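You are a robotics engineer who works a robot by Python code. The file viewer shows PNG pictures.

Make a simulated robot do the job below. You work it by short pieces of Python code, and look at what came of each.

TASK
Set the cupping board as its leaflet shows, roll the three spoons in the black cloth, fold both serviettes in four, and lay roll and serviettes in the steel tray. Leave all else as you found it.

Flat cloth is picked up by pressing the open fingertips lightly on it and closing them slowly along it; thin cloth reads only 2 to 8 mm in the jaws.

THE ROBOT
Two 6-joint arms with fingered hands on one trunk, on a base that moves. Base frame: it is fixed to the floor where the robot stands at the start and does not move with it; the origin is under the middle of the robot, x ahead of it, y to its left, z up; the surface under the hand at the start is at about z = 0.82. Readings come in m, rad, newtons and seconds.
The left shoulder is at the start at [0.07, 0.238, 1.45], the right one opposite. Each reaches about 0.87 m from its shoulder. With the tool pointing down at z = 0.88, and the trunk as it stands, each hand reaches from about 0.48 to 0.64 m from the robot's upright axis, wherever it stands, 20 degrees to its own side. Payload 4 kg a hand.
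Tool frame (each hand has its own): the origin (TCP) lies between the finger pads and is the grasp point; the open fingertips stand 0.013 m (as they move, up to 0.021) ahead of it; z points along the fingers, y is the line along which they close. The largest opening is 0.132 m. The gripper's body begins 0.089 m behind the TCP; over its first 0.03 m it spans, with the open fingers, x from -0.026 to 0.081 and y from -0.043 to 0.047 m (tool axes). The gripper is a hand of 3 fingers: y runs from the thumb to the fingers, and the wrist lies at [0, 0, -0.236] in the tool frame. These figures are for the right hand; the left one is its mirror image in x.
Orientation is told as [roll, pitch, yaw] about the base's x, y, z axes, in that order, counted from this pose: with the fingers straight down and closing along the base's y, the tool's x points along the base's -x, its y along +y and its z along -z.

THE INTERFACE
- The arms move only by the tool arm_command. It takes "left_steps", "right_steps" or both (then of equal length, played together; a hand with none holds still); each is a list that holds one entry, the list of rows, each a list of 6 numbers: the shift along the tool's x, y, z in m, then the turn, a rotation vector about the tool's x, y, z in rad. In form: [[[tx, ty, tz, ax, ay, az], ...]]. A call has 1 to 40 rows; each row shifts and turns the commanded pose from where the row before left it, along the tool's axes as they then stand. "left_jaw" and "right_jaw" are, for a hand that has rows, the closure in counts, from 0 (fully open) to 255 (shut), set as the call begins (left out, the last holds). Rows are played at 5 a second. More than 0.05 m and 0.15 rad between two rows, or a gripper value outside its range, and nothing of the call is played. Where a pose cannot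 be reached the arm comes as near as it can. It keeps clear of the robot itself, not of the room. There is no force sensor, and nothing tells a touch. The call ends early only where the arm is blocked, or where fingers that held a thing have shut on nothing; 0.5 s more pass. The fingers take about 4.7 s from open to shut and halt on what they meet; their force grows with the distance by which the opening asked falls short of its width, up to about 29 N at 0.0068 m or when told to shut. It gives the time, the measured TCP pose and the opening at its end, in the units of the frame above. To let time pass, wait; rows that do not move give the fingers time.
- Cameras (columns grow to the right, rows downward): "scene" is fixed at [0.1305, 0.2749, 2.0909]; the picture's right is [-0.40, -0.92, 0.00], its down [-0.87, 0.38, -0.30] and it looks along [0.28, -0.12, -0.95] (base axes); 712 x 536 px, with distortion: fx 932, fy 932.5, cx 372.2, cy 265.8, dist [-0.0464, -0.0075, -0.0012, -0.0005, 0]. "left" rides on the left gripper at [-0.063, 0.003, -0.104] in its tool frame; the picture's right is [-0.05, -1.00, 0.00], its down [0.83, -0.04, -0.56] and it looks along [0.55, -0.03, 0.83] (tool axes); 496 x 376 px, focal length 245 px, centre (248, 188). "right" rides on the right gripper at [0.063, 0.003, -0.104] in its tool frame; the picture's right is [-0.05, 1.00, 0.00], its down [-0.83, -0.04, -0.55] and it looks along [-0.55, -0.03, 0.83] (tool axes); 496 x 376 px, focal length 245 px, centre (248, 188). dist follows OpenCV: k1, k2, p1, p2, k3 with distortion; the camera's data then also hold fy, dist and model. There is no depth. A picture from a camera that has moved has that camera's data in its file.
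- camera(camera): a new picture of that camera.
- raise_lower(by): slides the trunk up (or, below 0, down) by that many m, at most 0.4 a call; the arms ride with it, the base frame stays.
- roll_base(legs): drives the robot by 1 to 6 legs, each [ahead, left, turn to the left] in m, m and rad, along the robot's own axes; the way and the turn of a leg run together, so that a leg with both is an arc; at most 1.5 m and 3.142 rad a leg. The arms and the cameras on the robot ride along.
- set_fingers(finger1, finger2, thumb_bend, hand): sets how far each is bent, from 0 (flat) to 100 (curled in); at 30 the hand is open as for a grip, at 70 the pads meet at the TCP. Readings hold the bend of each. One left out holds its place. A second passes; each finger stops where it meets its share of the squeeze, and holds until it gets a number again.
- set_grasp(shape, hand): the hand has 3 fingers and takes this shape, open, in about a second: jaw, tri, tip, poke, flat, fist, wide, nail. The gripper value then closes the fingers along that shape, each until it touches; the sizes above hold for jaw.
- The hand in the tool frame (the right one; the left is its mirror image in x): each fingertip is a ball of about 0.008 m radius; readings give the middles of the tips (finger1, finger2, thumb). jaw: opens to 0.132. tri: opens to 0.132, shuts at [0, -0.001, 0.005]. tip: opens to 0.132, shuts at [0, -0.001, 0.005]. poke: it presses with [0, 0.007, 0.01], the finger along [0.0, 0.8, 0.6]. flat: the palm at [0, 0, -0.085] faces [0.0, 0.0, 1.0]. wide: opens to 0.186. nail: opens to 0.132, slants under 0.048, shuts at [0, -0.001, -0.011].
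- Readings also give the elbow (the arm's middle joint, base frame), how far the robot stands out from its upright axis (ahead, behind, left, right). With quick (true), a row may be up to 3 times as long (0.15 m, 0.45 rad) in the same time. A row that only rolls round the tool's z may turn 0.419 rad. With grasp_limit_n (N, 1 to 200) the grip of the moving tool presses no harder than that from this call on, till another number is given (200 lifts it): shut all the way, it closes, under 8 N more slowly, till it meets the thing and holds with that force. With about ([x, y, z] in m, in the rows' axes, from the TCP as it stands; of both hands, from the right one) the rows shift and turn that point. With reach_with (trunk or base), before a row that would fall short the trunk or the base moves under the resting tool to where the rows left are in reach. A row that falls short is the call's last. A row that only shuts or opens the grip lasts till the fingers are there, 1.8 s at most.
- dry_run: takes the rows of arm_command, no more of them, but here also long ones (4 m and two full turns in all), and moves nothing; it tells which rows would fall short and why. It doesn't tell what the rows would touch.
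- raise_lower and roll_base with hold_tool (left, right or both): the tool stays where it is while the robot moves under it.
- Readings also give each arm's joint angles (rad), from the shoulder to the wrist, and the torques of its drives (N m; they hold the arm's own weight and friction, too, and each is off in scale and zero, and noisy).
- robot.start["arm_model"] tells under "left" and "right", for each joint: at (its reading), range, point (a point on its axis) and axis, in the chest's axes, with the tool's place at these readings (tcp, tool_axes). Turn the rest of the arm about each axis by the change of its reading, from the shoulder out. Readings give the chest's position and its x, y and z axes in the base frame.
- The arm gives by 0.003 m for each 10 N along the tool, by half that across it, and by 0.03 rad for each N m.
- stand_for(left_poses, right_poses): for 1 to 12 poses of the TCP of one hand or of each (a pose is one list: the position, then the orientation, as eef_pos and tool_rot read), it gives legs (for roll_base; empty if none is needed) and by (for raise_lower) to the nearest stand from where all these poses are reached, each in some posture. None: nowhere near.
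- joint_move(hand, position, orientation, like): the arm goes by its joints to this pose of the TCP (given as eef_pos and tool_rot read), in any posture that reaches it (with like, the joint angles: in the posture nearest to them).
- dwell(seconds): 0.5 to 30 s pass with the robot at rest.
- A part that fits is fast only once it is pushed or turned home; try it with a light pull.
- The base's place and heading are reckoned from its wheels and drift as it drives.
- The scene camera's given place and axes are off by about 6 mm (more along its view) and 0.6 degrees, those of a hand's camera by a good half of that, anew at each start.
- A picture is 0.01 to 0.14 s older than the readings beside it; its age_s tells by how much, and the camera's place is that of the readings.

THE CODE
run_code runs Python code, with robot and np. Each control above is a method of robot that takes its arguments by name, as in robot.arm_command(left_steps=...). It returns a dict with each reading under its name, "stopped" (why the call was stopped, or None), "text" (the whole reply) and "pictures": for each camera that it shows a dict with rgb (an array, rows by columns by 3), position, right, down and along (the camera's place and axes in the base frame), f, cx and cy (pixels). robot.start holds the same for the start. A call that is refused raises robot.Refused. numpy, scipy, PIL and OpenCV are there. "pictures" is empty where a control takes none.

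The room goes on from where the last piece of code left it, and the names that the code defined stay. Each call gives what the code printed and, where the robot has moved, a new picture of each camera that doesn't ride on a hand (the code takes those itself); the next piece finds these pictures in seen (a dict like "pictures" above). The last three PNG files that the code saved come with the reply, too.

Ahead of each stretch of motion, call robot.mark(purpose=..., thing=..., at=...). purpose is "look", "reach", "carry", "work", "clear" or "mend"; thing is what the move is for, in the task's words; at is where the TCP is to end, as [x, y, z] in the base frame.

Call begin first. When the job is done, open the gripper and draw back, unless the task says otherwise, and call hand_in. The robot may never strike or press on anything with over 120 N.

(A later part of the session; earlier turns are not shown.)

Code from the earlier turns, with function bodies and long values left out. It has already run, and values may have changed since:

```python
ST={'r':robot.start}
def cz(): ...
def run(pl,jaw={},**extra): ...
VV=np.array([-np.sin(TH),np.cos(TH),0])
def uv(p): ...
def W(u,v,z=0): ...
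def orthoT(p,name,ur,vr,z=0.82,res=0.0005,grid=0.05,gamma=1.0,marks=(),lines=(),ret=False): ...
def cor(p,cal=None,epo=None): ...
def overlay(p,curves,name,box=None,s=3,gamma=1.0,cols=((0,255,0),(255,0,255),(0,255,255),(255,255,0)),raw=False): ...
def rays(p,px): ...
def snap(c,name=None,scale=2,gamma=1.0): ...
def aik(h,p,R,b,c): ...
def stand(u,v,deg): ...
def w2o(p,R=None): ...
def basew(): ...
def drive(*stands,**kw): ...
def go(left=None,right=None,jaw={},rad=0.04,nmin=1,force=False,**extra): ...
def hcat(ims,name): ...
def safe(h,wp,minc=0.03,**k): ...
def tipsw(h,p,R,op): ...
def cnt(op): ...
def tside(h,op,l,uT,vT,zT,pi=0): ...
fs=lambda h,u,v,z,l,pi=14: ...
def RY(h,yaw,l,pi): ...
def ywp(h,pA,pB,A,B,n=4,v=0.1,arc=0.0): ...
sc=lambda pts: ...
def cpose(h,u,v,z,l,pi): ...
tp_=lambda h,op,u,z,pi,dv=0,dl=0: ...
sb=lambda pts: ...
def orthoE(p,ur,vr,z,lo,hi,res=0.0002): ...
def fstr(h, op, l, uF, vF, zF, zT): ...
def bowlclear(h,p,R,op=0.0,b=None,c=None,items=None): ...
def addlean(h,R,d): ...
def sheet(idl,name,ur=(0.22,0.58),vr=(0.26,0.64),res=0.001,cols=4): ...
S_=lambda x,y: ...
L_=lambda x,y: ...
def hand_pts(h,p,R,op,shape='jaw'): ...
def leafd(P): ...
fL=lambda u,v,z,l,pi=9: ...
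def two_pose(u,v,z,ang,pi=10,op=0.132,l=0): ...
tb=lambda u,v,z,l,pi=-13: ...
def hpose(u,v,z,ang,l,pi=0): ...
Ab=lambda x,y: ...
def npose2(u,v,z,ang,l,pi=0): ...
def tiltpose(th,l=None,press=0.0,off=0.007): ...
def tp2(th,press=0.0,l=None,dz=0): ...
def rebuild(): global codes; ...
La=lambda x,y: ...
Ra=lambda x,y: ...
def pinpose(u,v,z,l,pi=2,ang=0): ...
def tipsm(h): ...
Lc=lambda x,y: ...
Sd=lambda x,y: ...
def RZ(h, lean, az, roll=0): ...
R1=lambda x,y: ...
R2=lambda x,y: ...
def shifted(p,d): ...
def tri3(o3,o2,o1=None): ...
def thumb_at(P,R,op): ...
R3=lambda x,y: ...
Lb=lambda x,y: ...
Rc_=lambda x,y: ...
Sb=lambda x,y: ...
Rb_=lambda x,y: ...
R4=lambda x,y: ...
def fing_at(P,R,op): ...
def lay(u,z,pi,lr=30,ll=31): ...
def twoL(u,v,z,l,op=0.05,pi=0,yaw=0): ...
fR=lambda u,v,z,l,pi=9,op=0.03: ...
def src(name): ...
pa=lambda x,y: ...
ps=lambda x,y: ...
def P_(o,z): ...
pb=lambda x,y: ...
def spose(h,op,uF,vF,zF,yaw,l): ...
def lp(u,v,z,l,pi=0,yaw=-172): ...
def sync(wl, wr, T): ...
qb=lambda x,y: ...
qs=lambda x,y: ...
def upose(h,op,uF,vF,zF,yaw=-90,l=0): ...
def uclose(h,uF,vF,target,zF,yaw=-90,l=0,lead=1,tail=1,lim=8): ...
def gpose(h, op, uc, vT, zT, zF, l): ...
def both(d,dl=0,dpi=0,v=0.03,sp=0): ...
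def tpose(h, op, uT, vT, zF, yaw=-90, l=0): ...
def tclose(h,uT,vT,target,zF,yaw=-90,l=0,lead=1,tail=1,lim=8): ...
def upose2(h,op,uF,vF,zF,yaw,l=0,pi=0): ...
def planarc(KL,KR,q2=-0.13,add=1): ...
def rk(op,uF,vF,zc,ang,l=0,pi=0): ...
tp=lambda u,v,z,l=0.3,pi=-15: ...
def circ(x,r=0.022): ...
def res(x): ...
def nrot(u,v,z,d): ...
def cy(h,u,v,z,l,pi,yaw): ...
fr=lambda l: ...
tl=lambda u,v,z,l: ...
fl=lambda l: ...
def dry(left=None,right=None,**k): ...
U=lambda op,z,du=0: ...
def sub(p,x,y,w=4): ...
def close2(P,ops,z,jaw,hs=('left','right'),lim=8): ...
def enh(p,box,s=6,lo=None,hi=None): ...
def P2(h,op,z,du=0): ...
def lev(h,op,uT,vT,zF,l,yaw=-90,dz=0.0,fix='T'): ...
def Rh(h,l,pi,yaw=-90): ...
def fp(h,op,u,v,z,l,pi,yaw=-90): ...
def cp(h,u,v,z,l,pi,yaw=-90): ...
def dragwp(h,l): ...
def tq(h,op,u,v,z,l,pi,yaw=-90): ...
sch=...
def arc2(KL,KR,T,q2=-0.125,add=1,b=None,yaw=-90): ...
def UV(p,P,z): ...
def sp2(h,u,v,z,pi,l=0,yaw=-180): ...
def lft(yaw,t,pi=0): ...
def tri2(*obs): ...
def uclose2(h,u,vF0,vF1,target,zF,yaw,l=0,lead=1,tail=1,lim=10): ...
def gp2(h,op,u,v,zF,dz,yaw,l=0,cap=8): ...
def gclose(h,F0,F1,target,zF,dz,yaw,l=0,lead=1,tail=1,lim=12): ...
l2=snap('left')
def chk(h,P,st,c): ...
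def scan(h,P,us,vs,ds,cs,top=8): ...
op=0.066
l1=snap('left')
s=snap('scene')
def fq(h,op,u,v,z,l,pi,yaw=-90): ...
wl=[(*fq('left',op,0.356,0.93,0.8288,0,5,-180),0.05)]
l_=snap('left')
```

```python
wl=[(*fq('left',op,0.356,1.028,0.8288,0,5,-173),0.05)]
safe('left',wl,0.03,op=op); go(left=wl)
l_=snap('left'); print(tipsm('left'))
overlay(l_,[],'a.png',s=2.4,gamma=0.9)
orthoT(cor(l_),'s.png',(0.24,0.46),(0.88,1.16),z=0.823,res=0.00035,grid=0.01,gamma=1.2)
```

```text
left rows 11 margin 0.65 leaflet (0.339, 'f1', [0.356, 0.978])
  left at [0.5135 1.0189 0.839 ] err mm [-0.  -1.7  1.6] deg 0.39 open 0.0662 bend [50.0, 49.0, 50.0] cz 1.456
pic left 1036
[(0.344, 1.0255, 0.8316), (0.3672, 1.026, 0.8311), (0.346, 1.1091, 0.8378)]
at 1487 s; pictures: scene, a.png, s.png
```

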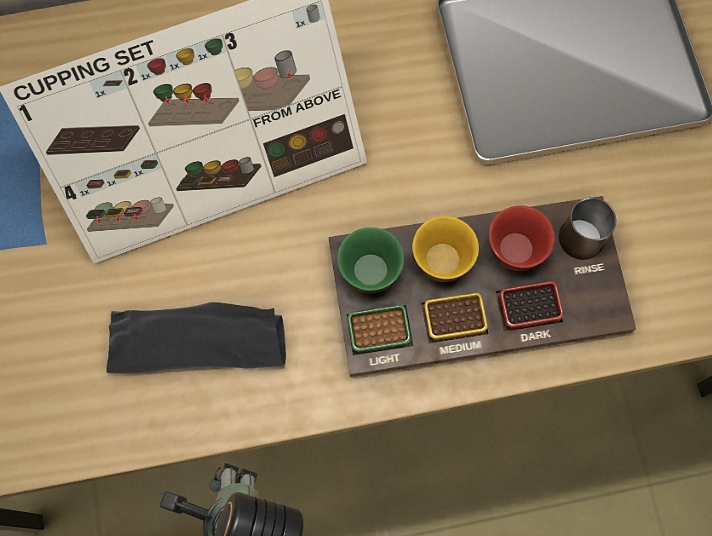

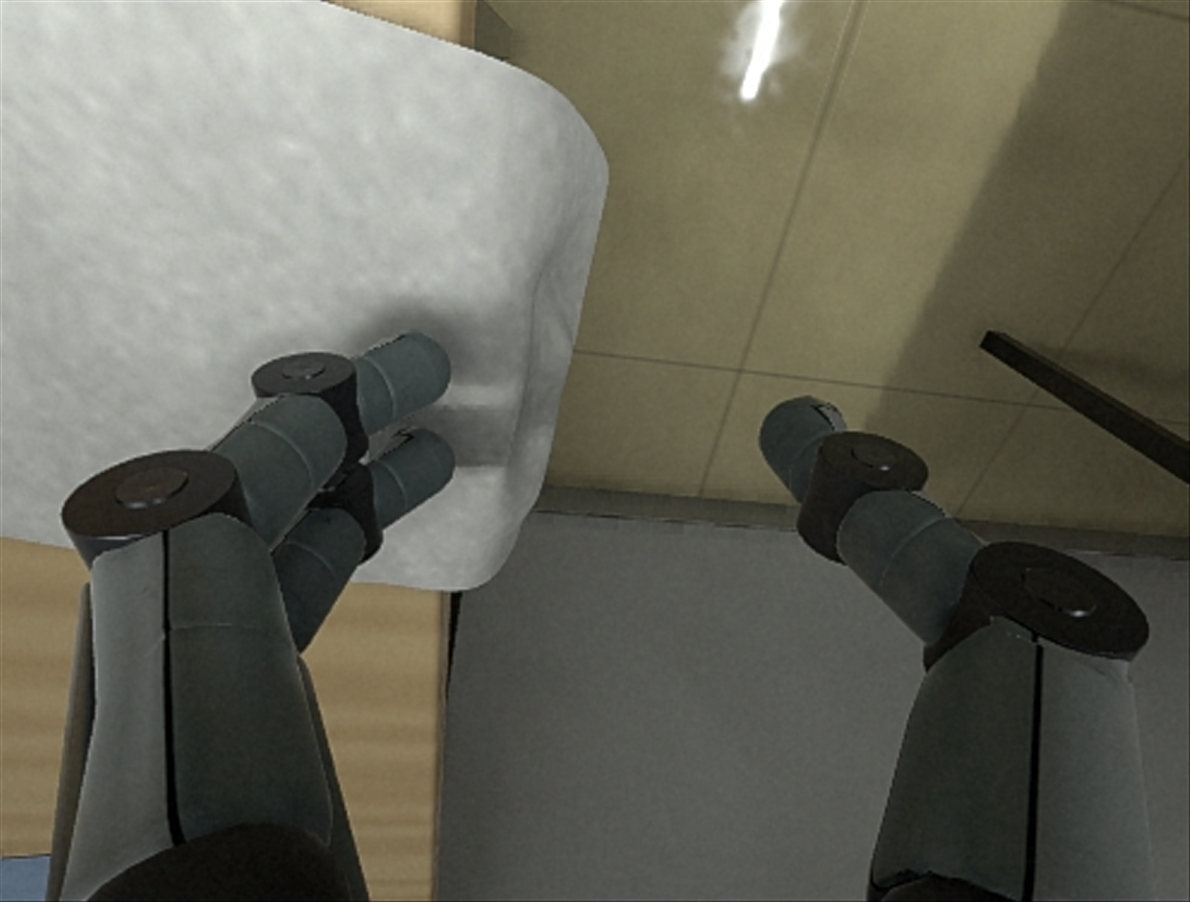

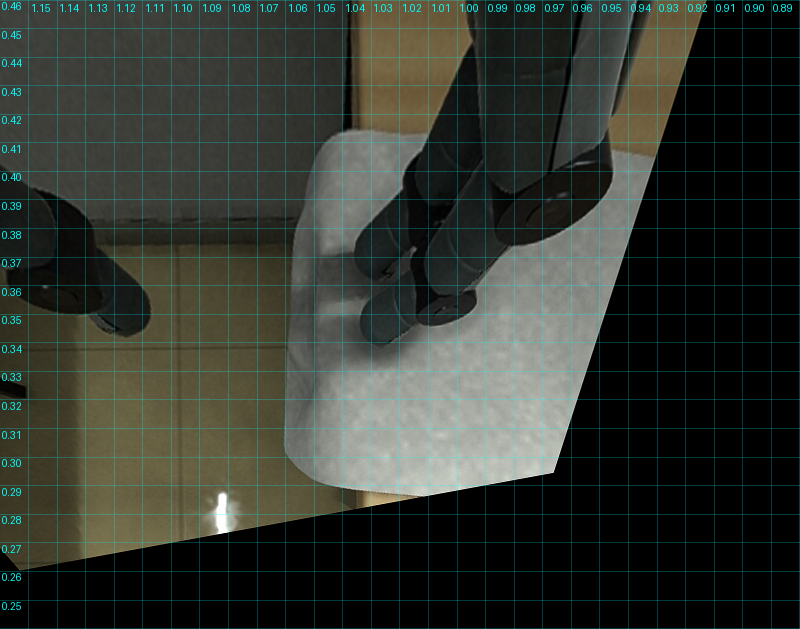

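```python
robot.mark(purpose='reach',thing='white serviette (left end)',at=[float(x) for x in w2o(W(0.352,1.05,0.825))])
wl=[(*fq('left',op,0.356,1.028,0.838,0,0,-174),0.04),(*fq('left',op,0.354,1.030,0.842,0,-22,-177),0.1),(*fq('left',op,0.352,1.028,0.838,0,-46,-180),0.1)]
safe('left',wl,0.03,op=op,rad=0.005); go(left=wl,rad=0.005)
l0=l_; l_=snap('left'); print(tipsm('left'))
overlay(l_,[],'a.png',s=2.4,gamma=0.9)
```

```text
left rows 9 margin 0.51 leaflet (0.419, 'f1', [0.351, 1.068])
  left at [0.5131 1.0124 0.812 ] err mm [-0.2 -0.1  0. ] deg 0.18 open 0.066 bend [50.0, 50.0, 50.0] cz 1.4559
pic left 1037
[(0.3397, 1.0286, 0.8384), (0.3643, 1.0284, 0.8378), (0.3518, 1.0862, 0.778)]
at 1490 s; pictures: scene, a.png
```

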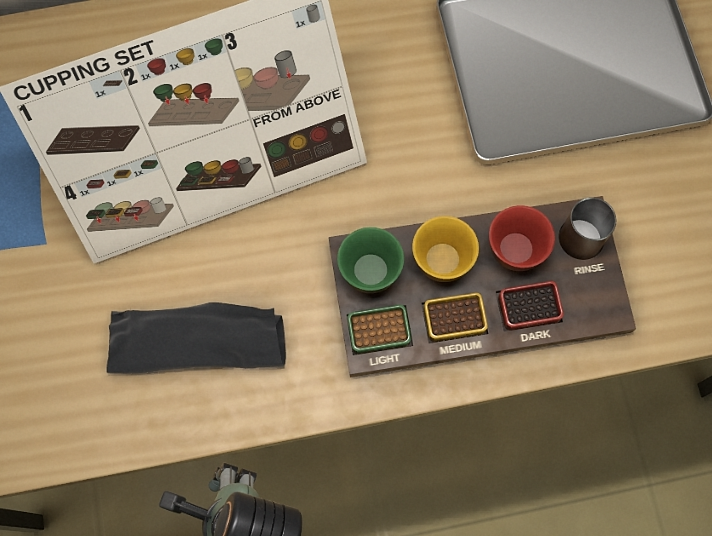

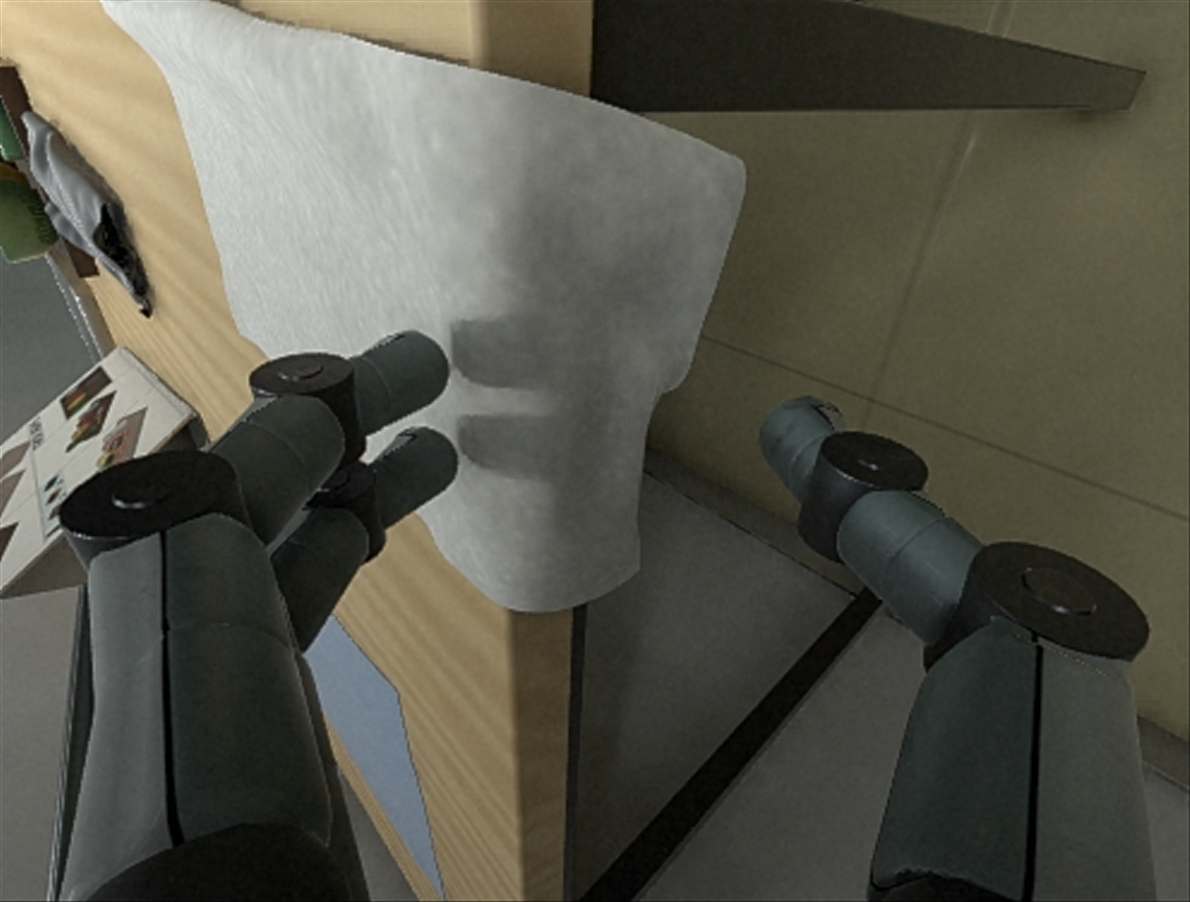

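```python
f=lambda x,y:(x/2.4,y/2.4)
print(tri2((l0,f(607,172)),(l_,f(744,170))),tri2((l0,f(573,350)),(l_,f(680,385))),tri2((l0,f(522,522)),(l_,f(640,570))))
def rayv(p,px,v):
    o,r=rays(p,[px]); r=r[0]; t=(v-o@VV)/(r@VV); X=o+t*r; return (*np.round(uv(X),4).tolist(),round(float(X[2]),4))
print(UV(l_,[f(470,20),f(510,650),f(518,850)],0.8195))
for v in (1.032,1.035): print([rayv(l_,p,v) for p in (f(592,30),f(572,650),f(565,850),f(490,20))])
for v in (1.05,1.055,1.06): print([rayv(l_,p,v) for p in (f(700,340),f(680,385),f(657,400),f(645,450))])
print(uv(cor(l_)['position']),cor(l_)['position'][2])
```

```text
((0.3046, 1.0649, 0.7862), [3.2, 3.2]) ((0.3479, 1.0624, 0.793), [3.4, 3.4]) ((0.4124, 1.0551, 0.7893), [3.3, 3.3])
[(0.282, 1.029), (0.439, 1.033), (0.576, 1.032)]
[(0.2815, 1.032, 0.7942), (0.4636, 1.032, 0.7921), (0.6238, 1.032, 0.7906), (0.2816, 1.032, 0.8174)]
[(0.2817, 1.035, 0.7971), (0.4582, 1.035, 0.795), (0.6135, 1.035, 0.7936), (0.2817, 1.035, 0.8196)]
[(0.3439, 1.05, 0.7693), (0.3548, 1.05, 0.7751), (0.3562, 1.05, 0.7839), (0.3702, 1.05, 0.7864)]
[(0.3403, 1.055, 0.7767), (0.3505, 1.055, 0.7821), (0.3518, 1.055, 0.7904), (0.365, 1.055, 0.7927)]
[(0.3367, 1.06, 0.7841), (0.3463, 1.06, 0.7891), (0.3475, 1.06, 0.7968), (0.3598, 1.06, 0.799)]
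[0.2863 1.1303] 0.8877024421292796
at 1490 s; pictures: none, as the robot has not moved
```

```python
PI=-50; uP=0.352
wl=[(*tq('left',op,uP,1.075,0.772,0,PI,-180),0.04),(*tq('left',op,uP,1.044,0.772,0,PI,-180),0.04)]
safe('left',wl,0.03,op=op,rad=0.005); go(left=wl,rad=0.005)
l1=snap('left'); print(tipsm('left'))
def sched(op0,vtab,zF=0.835,PI=-50,lead=0.5):
    out=[]; k=1
    while True:
        o=max(0,op0-0.0056*(k+lead)); z=zF-(o+0.017)*np.sin(np.radians(-PI))
        out.append((o,float(np.interp(z,[0.772,0.785,0.80,0.812,0.822],vtab)),z)); k+=1
        if o==0: break
    return out
sch=sched(0.066,[1.044,1.047,1.054,1.056,1.052]); print(np.round(sch,4).tolist())
robot.mark(purpose='work',thing='white serviette (second fold)',at=[float(x) for x in w2o(W(0.35,0.86,0.845))])
n1=8
run({'left':[w2o(*tq('left',o,uP,v,z,0,PI,-180)) for o,v,z in sch[:n1]]},{'left':cnt(sch[n1-1][0])},grasp_limit_n=12)
l2=snap('left'); print(tipsm('left'))
hcat([overlay(k,[],None,box=(100,20,400,300),s=2.6,gamma=0.8) for k in (l1,l2)],'a.png')
```

```text
Traceback (most recent call last):
  File "code658", line 3, in <module>
    safe('left',wl,0.03,op=op,rad=0.005); go(left=wl,rad=0.005)
    ~~~~^^^^^^^^^^^^^^^^^^^^^^^^^^^^^^^^
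  File "code90", line 19, in safe
    q=aik(h,p,R,b,c); assert q is not None,('unreachable',uv(p),p[2])
                             ^^^^^^^^^^^^^
AssertionError: ('unreachable', array([0.352 , 1.0486]), np.float64(0.806982546216753))
at 1490 s; pictures: none, as the robot has not moved
```

```python
for l in (0,-4,-8):
    for PI in (-46,-50):
        P=[tq('left',op,uP,1.075,0.773,l,PI,-180),tq('left',op,uP,1.044,0.773,l,PI,-180),tq('left',0.03,uP,1.054,0.80,l,PI,-180),tq('left',0.0,uP,1.052,0.822,l,PI,-180)]
        print(l,PI,chk('left',P,None,cz()),[None if aik('left',*p,basew(),cz()) is None else round(float(aik('left',*p,basew(),cz())[3]),2) for p in P])
print(ST['r']['left_joint angles'])
```

```text
0 -46 [(0.69, 0.52), (0.67, 0.71), (0.72, 0.7), (0.75, 0.72)] [0.56, 0.74, 0.76, 0.81]
0 -50 [None, (0.65, 0.52), (0.69, 0.53), (0.72, 0.6)] [None, 0.55, 0.56, 0.63]
-4 -46 [(0.69, 0.6), (0.67, 0.69), (0.72, 0.68), (0.76, 0.7)] [0.66, 0.82, 0.83, 0.88]
-4 -50 [(0.67, 0.37), (0.65, 0.59), (0.7, 0.59), (0.73, 0.61)] [0.4, 0.66, 0.67, 0.73]
-8 -46 [(0.69, 0.58), (0.67, 0.67), (0.72, 0.65), (0.76, 0.66)] [0.74, 0.88, 0.9, 0.94]
-8 -50 [(0.67, 0.48), (0.65, 0.57), (0.7, 0.57), (0.73, 0.58)] [0.54, 0.74, 0.75, 0.8]
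[-0.166, 0.705, 0.0, 0.602, 1.927, -1.257, -2.386]
at 1490 s; pictures: none, as the robot has not moved
```

```python
PI=-49; LL=-4
wl=[(*tq('left',op,uP,1.075,0.773,LL,PI+1,-180),0.04),(*tq('left',op,uP,1.044,0.7725,LL,PI,-180),0.04)]
safe('left',wl,0.03,op=op,rad=0.005); go(left=wl,rad=0.005)
l1=snap('left'); print(tipsm('left'))
def sched(op0,vtab,zF=0.835,PI=-50,lead=0.5):
    out=[]; k=1
    while True:
        o=max(0,op0-0.0056*(k+lead)); z=zF-(o+0.017)*np.sin(np.radians(-PI))
        out.append((o,float(np.interp(z,[0.772,0.785,0.80,0.812,0.822],vtab)),z)); k+=1
        if o==0: break
    return out
sch=sched(0.066,[1.044,1.047,1.054,1.056,1.052],PI=PI); print(np.round(sch,4).tolist())
robot.mark(purpose='work',thing='white serviette (second fold)',at=[float(x) for x in w2o(W(0.35,0.86,0.845))])
n1=8
run({'left':[w2o(*tq('left',o,uP,v,z,LL,PI,-180)) for o,v,z in sch[:n1]]},{'left':cnt(sch[n1-1][0])},grasp_limit_n=12)
l2=snap('left'); print(tipsm('left'))
hcat([overlay(k,[],None,box=(100,20,400,300),s=2.6,gamma=0.8) for k in (l1,l2)],'a.png')
```

```text
left rows 6 margin 0.52 leaflet (0.409, 'f1', [0.352, 1.02])
  left at [0.5074 0.9718 0.8068] err mm [ 0.2 -0.7 -0.1] deg 0.37 open 0.066 bend [50.0, 50.0, 50.0] cz 1.4559
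pic left 1038
[(0.3402, 0.9884, 0.8342), (0.3647, 0.9895, 0.8348), (0.3524, 1.0434, 0.7714)]
[[0.0576, 1.0455, 0.7787], [0.052, 1.0465, 0.7829], [0.0464, 1.048, 0.7872], [0.0408, 1.05, 0.7914], [0.0352, 1.0519, 0.7956], [0.0296, 1.0539, 0.7998], [0.024, 1.0547, 0.8041], [0.0184, 1.0554, 0.8083], [0.0128, 1.0558, 0.8125], [0.0072, 1.0541, 0.8167], [0.0016, 1.0524, 0.821], [0.0, 1.052, 0.8222]]
  left at [0.511  0.9987 0.8245] err mm [-0.1 -0.5 -0.3] deg 0.40 open 0.0128 bend [68.0, 68.0, 67.0] cz 1.4559
pic left 1039
[(0.3401, 1.0338, 0.8311), (0.3641, 1.0352, 0.8315), (0.3529, 1.0518, 0.8147)]
at 1494 s; pictures: scene, a.png
```

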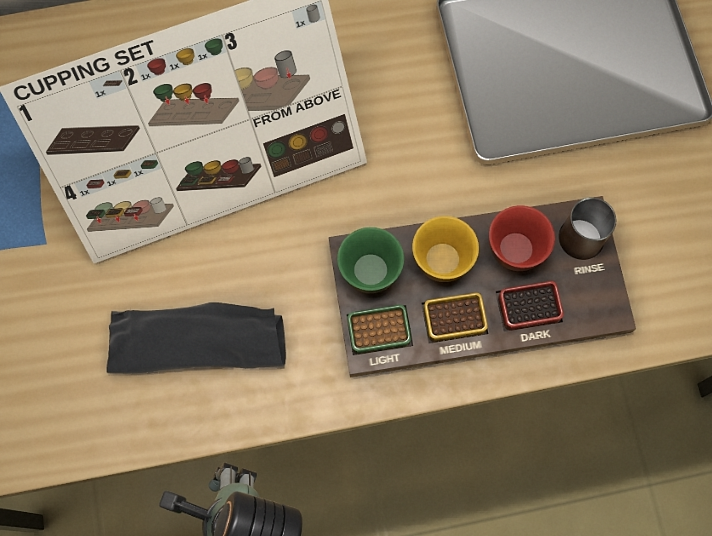

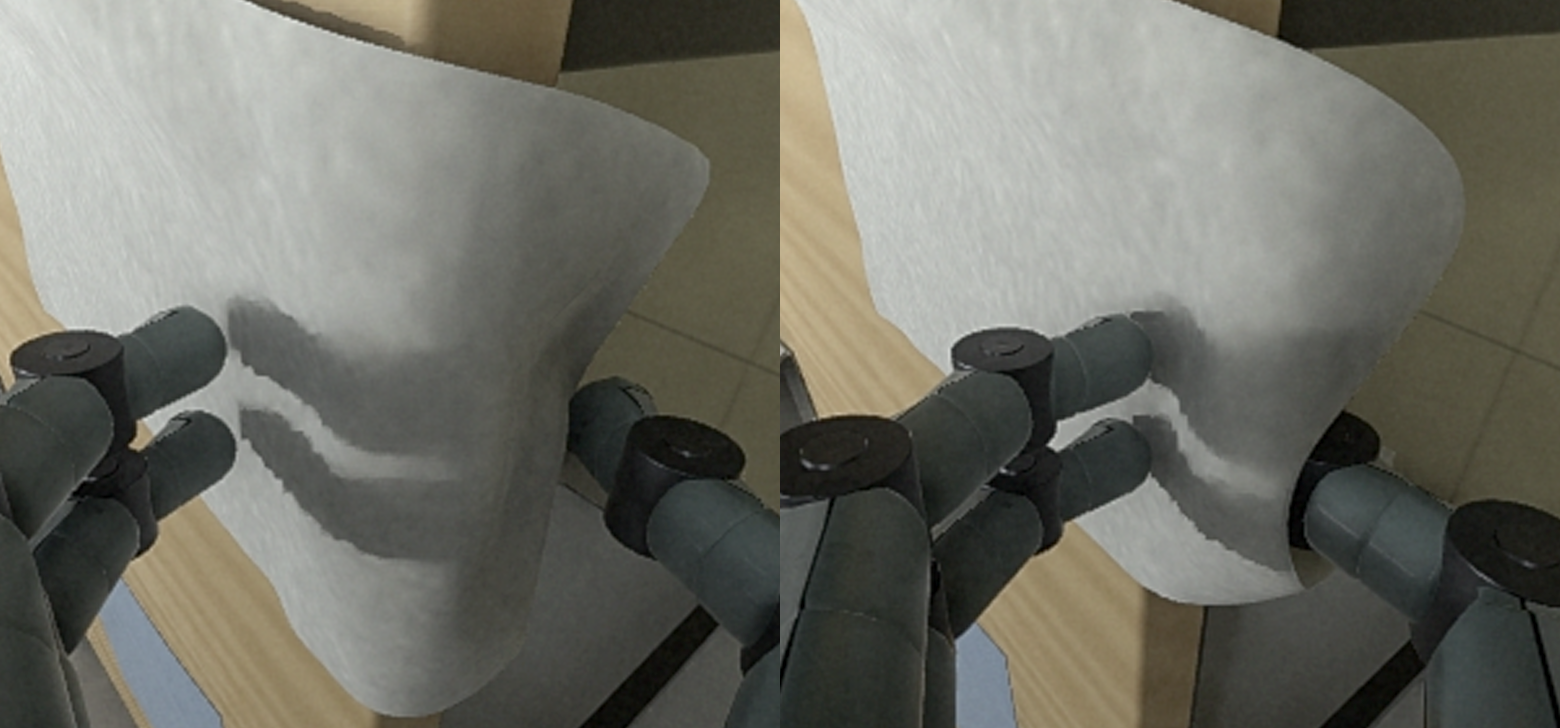

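```python
run({'left':[w2o(*tq('left',o,uP,v,z,LL,PI,-180)) for o,v,z in [(0.005,1.052,0.819),(0.001,1.051,0.823),(0,1.051,0.824),(0,1.051,0.824)]]},{'left':255},grasp_limit_n=12)
l1=snap('left'); print(tipsm('left'))
wl=[(*sp2('left',uP,1.038,0.865,-44,LL),0.05),(*sp2('left',0.351,1.005,0.905,-30,-2),0.06)]
safe('left',wl,0.03,op=0,rad=0.02); go(left=wl,rad=0.02)
l2=snap('left'); print(tipsm('left'))
hcat([overlay(k,[],None,s=1.6,gamma=0.8) for k in (l1,l2)],'a.png')
```

```text
left at [0.5109 1.0002 0.8339] err mm [-0.4 -0.6  0.4] deg 0.33 open 0.0 bend [70.0, 70.0, 70.0] cz 1.4559
pic left 1040
[(0.3389, 1.0372, 0.8341), (0.3639, 1.0385, 0.8359), (0.3516, 1.0488, 0.8233)]
left rows 9 margin 0.35 leaflet (0.42, 'f1', [0.351, 1.007])
  left at [0.5048 0.9601 0.9086] err mm [ 0.2 -0.   0.1] deg 0.20 open 0.0 bend [71.0, 71.0, 70.0] cz 1.4559
pic left 1041
[(0.3388, 0.9992, 0.9058), (0.3634, 0.9992, 0.9056), (0.3518, 1.0104, 0.9012)]
at 1499 s; pictures: scene, a.png
```

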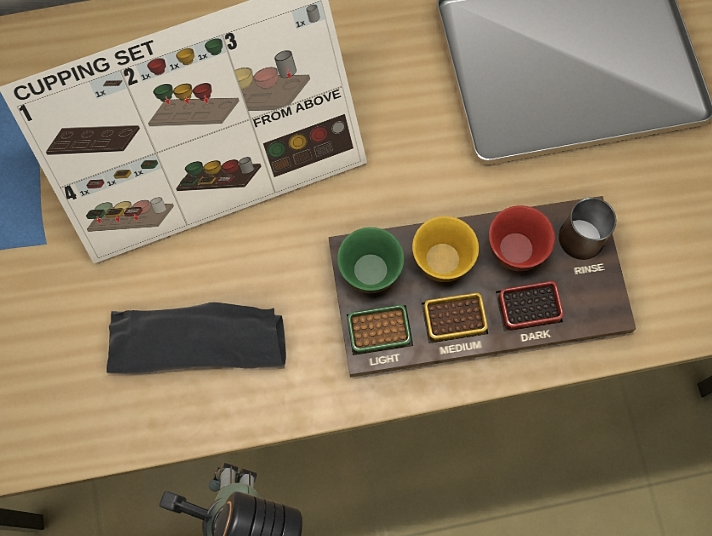

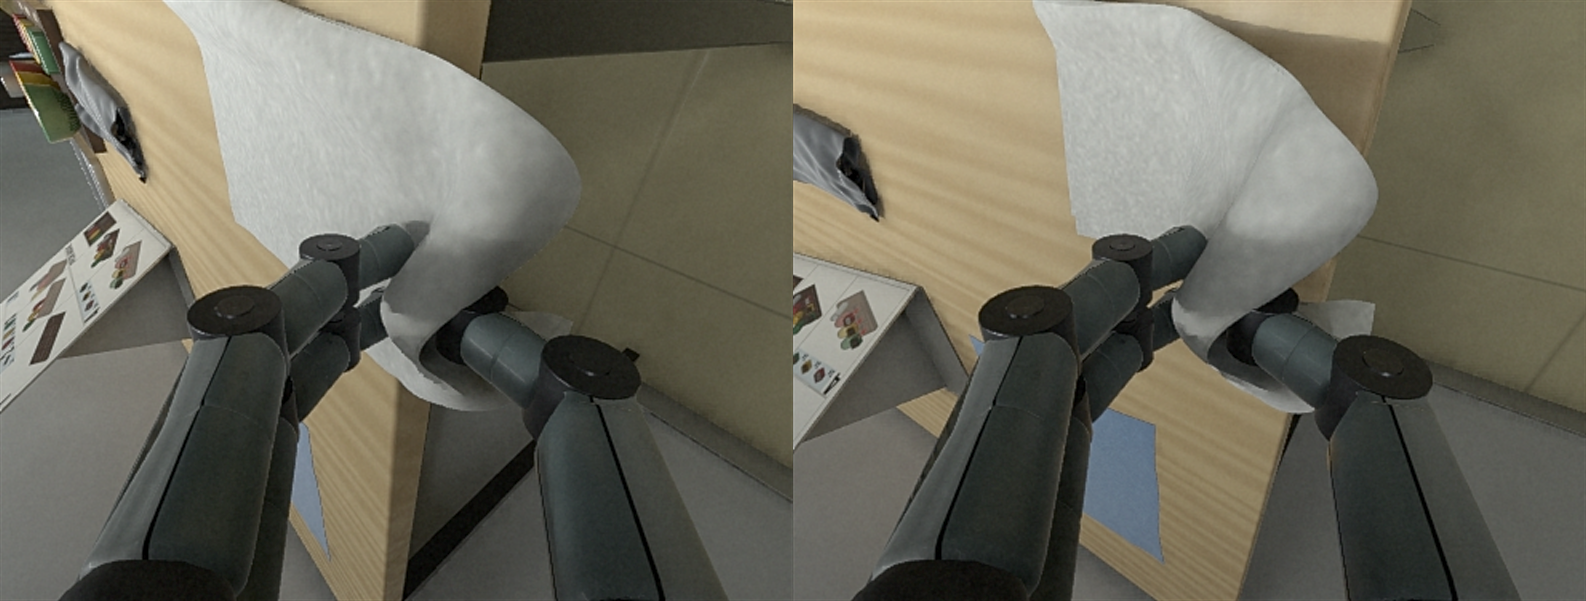

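```python
g=lambda x,y:((x-793)/1.6,y/1.6)
print(UV(l2,[g(1078,235),g(1071,213),g(1057,55),g(1034,2),g(1180,8),g(1100,238)],0.823))
print(UV(l1,[(232/1.6,217/1.6),(204/1.6,58/1.6),(165/1.6,2/1.6)],0.823))
overlay(l2,[],'a.png',box=(200,100,400,290),s=5,gamma=0.8)
orthoT(cor(l2),'s.png',(0.24,0.46),(0.78,1.06),z=0.823,res=0.00035,grid=0.01,gamma=1.2)
```

```text
[(0.404, 0.87), (0.39, 0.866), (0.3, 0.872), (0.278, 0.86), (0.278, 0.947), (0.401, 0.89)]
[(0.403, 0.862), (0.309, 0.875), (0.288, 0.831)]
at 1499 s; pictures: a.png, s.png
```

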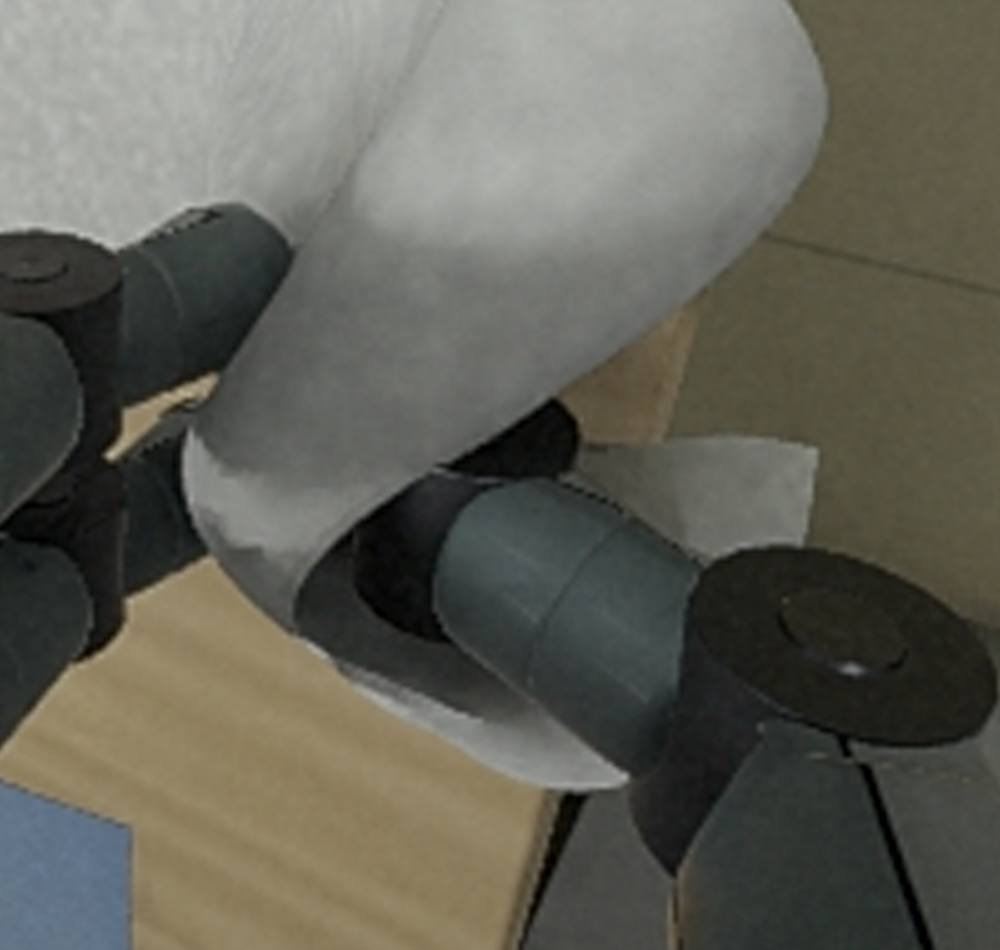

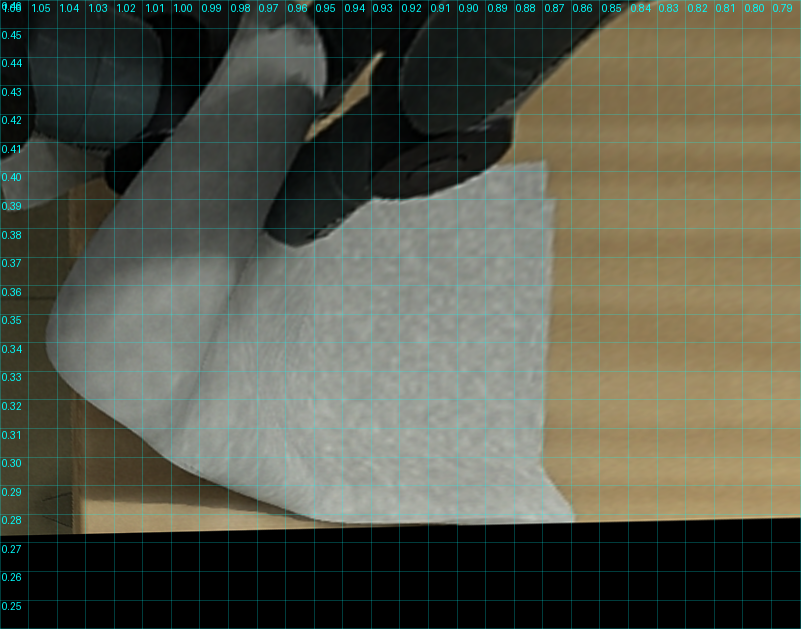

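```python
wl=[(*sp2('left',0.347,0.972,0.900,-12,0),0.05),(*sp2('left',0.343,0.940,0.885,4,0),0.05),(*sp2('left',0.340,0.918,0.866,16,0),0.04)]
safe('left',wl,0.03,op=0,rad=0.02); go(left=wl,rad=0.02)
l2=snap('left'); print(tipsm('left'))
overlay(l2,[],'a.png',s=2.4,gamma=0.9)
orthoT(cor(l2),'s.png',(0.24,0.46),(0.78,1.06),z=0.823,res=0.00035,grid=0.01,gamma=1.2)
```

```text
left rows 12 margin 0.35 leaflet (0.297, 'f1', [0.34, 0.917])
  left at [0.4802 0.8711 0.8703] err mm [-0.8 -1.4  0.5] deg 0.28 open 0.0 bend [71.0, 71.0, 70.0] cz 1.4559
pic left 1042
[(0.3269, 0.9118, 0.8632), (0.3515, 0.9123, 0.8622), (0.34, 0.923, 0.8676)]
at 1506 s; pictures: scene, a.png, s.png
```

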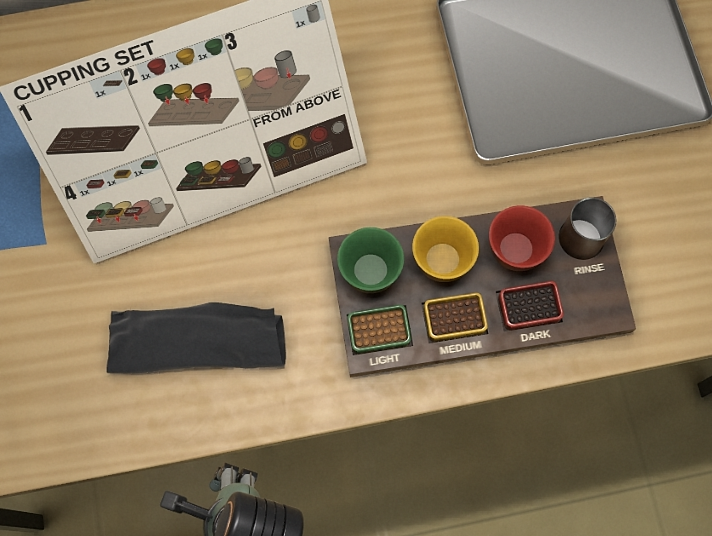

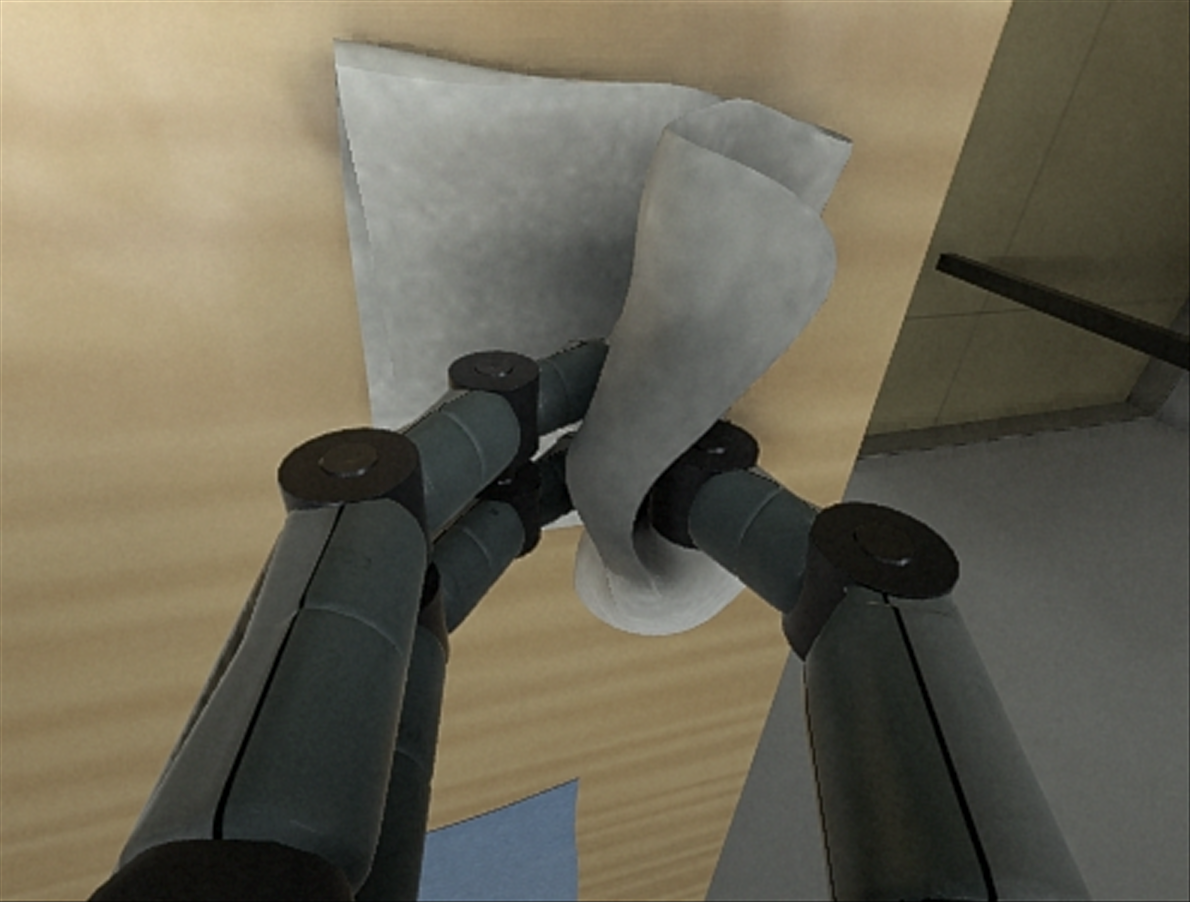

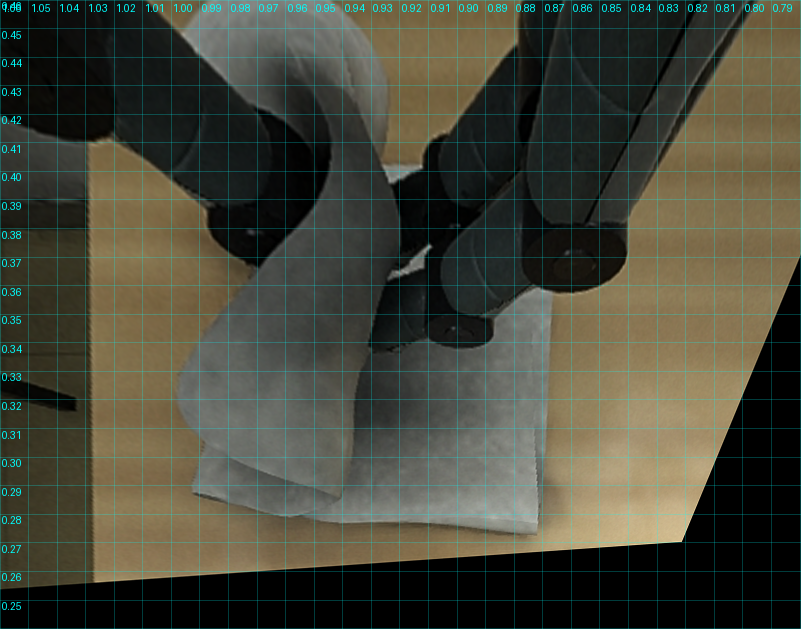

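```python
wl=[(*sp2('left',0.339,0.905,0.856,24,0),0.04),(*sp2('left',0.338,0.896,0.850,32,0),0.03)]
print([hand_pts('left',w[0],w[1],0.0)[:,2].min().round(4) for w in wl])
safe('left',wl,0.03,op=0,rad=0.02); go(left=wl,rad=0.02)
l2=snap('left'); print(tipsm('left'))
overlay(l2,[],'a.png',s=2.4,gamma=0.9)
orthoT(cor(l2),'s.png',(0.24,0.46),(0.78,1.06),z=0.823,res=0.00035,grid=0.01,gamma=1.2)
src('hand_pts')
```

```text
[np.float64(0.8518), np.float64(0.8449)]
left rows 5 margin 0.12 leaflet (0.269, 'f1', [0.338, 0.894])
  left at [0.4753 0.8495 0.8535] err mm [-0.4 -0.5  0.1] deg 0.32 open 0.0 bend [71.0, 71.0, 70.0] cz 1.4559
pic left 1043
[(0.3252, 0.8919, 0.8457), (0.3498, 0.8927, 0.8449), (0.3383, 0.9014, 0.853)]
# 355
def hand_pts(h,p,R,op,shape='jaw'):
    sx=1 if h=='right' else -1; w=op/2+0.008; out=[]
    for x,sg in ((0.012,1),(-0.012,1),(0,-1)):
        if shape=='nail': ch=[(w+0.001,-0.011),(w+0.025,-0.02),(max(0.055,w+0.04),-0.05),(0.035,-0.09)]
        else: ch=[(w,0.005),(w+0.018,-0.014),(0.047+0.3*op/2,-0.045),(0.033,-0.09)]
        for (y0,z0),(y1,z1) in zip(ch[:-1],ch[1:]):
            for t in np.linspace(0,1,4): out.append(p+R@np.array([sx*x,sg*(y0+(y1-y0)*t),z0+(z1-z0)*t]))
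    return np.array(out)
at 1512 s; pictures: scene, a.png, s.png
```

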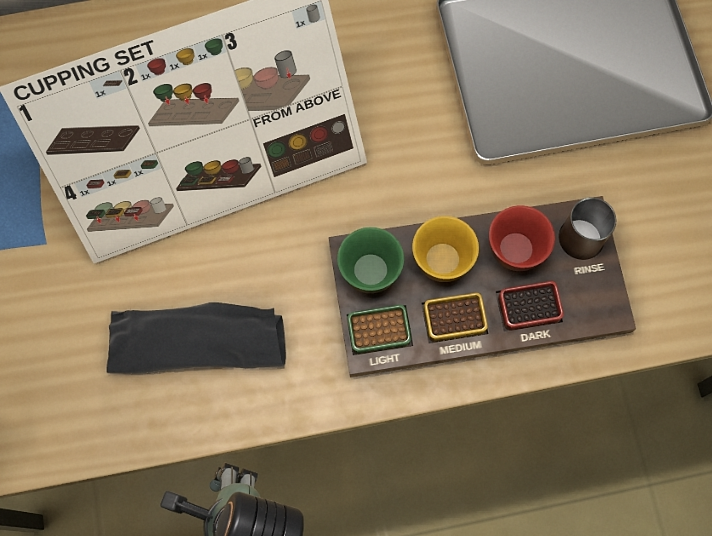

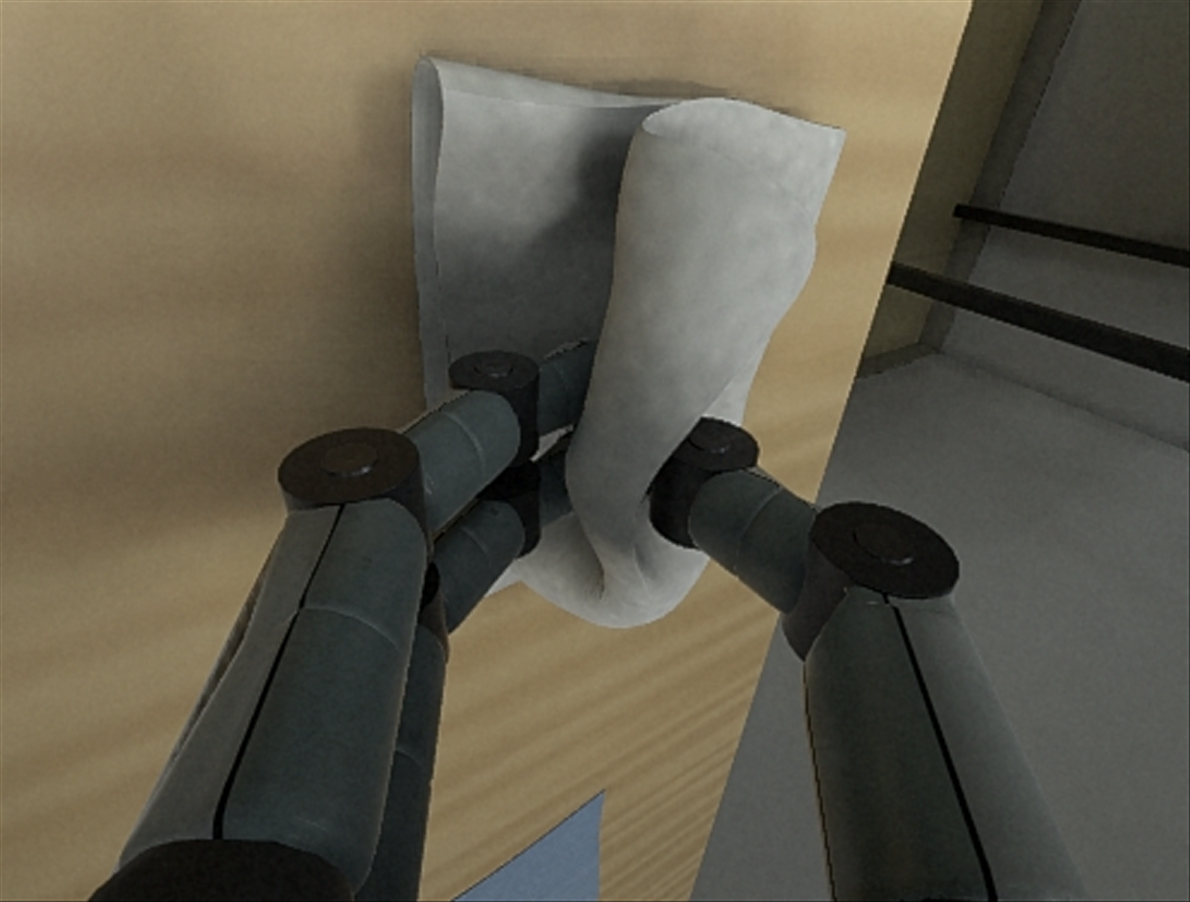

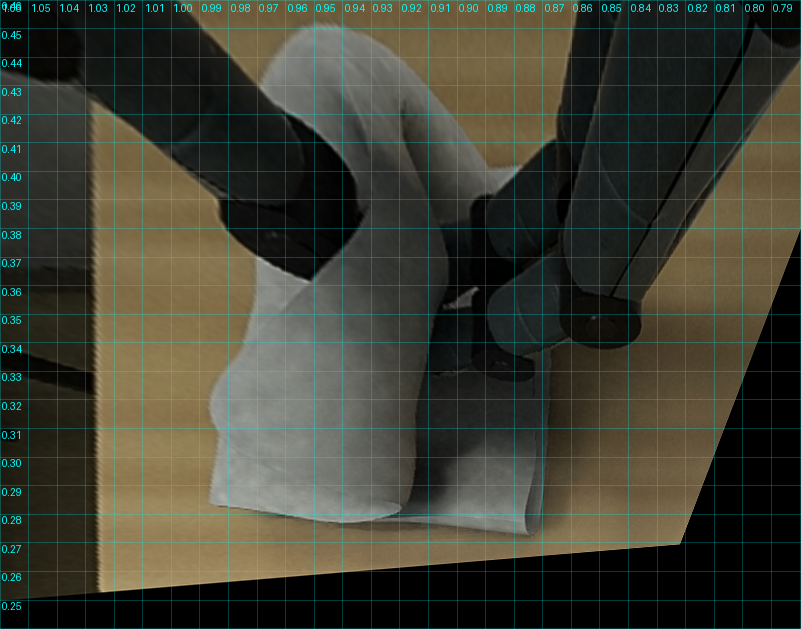

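```python
robot.mark(purpose='clear',thing='white serviette',at=[float(x) for x in w2o(W(0.338,0.84,0.86))])
go(left=[(*sp2('left',0.338,0.890,0.853,28,0),0.006)],jaw={'left':cnt(0.03)},nmin=6)
l2=snap('left'); print(tipsm('left'))
overlay(l2,[],'a.png',s=2.4,gamma=0.9)
orthoT(cor(l2),'s.png',(0.24,0.46),(0.78,1.06),z=0.823,res=0.00035,grid=0.01,gamma=1.2)
```

```text
left at [0.474  0.8441 0.8561] err mm [-0.9 -0.2 -0.4] deg 0.13 open 0.031 bend [61.0, 61.0, 60.0] cz 1.4559
pic left 1044
[(0.3249, 0.8697, 0.8416), (0.3486, 0.869, 0.8406), (0.3366, 0.9103, 0.8639)]
at 1514 s; pictures: scene, a.png, s.png
```

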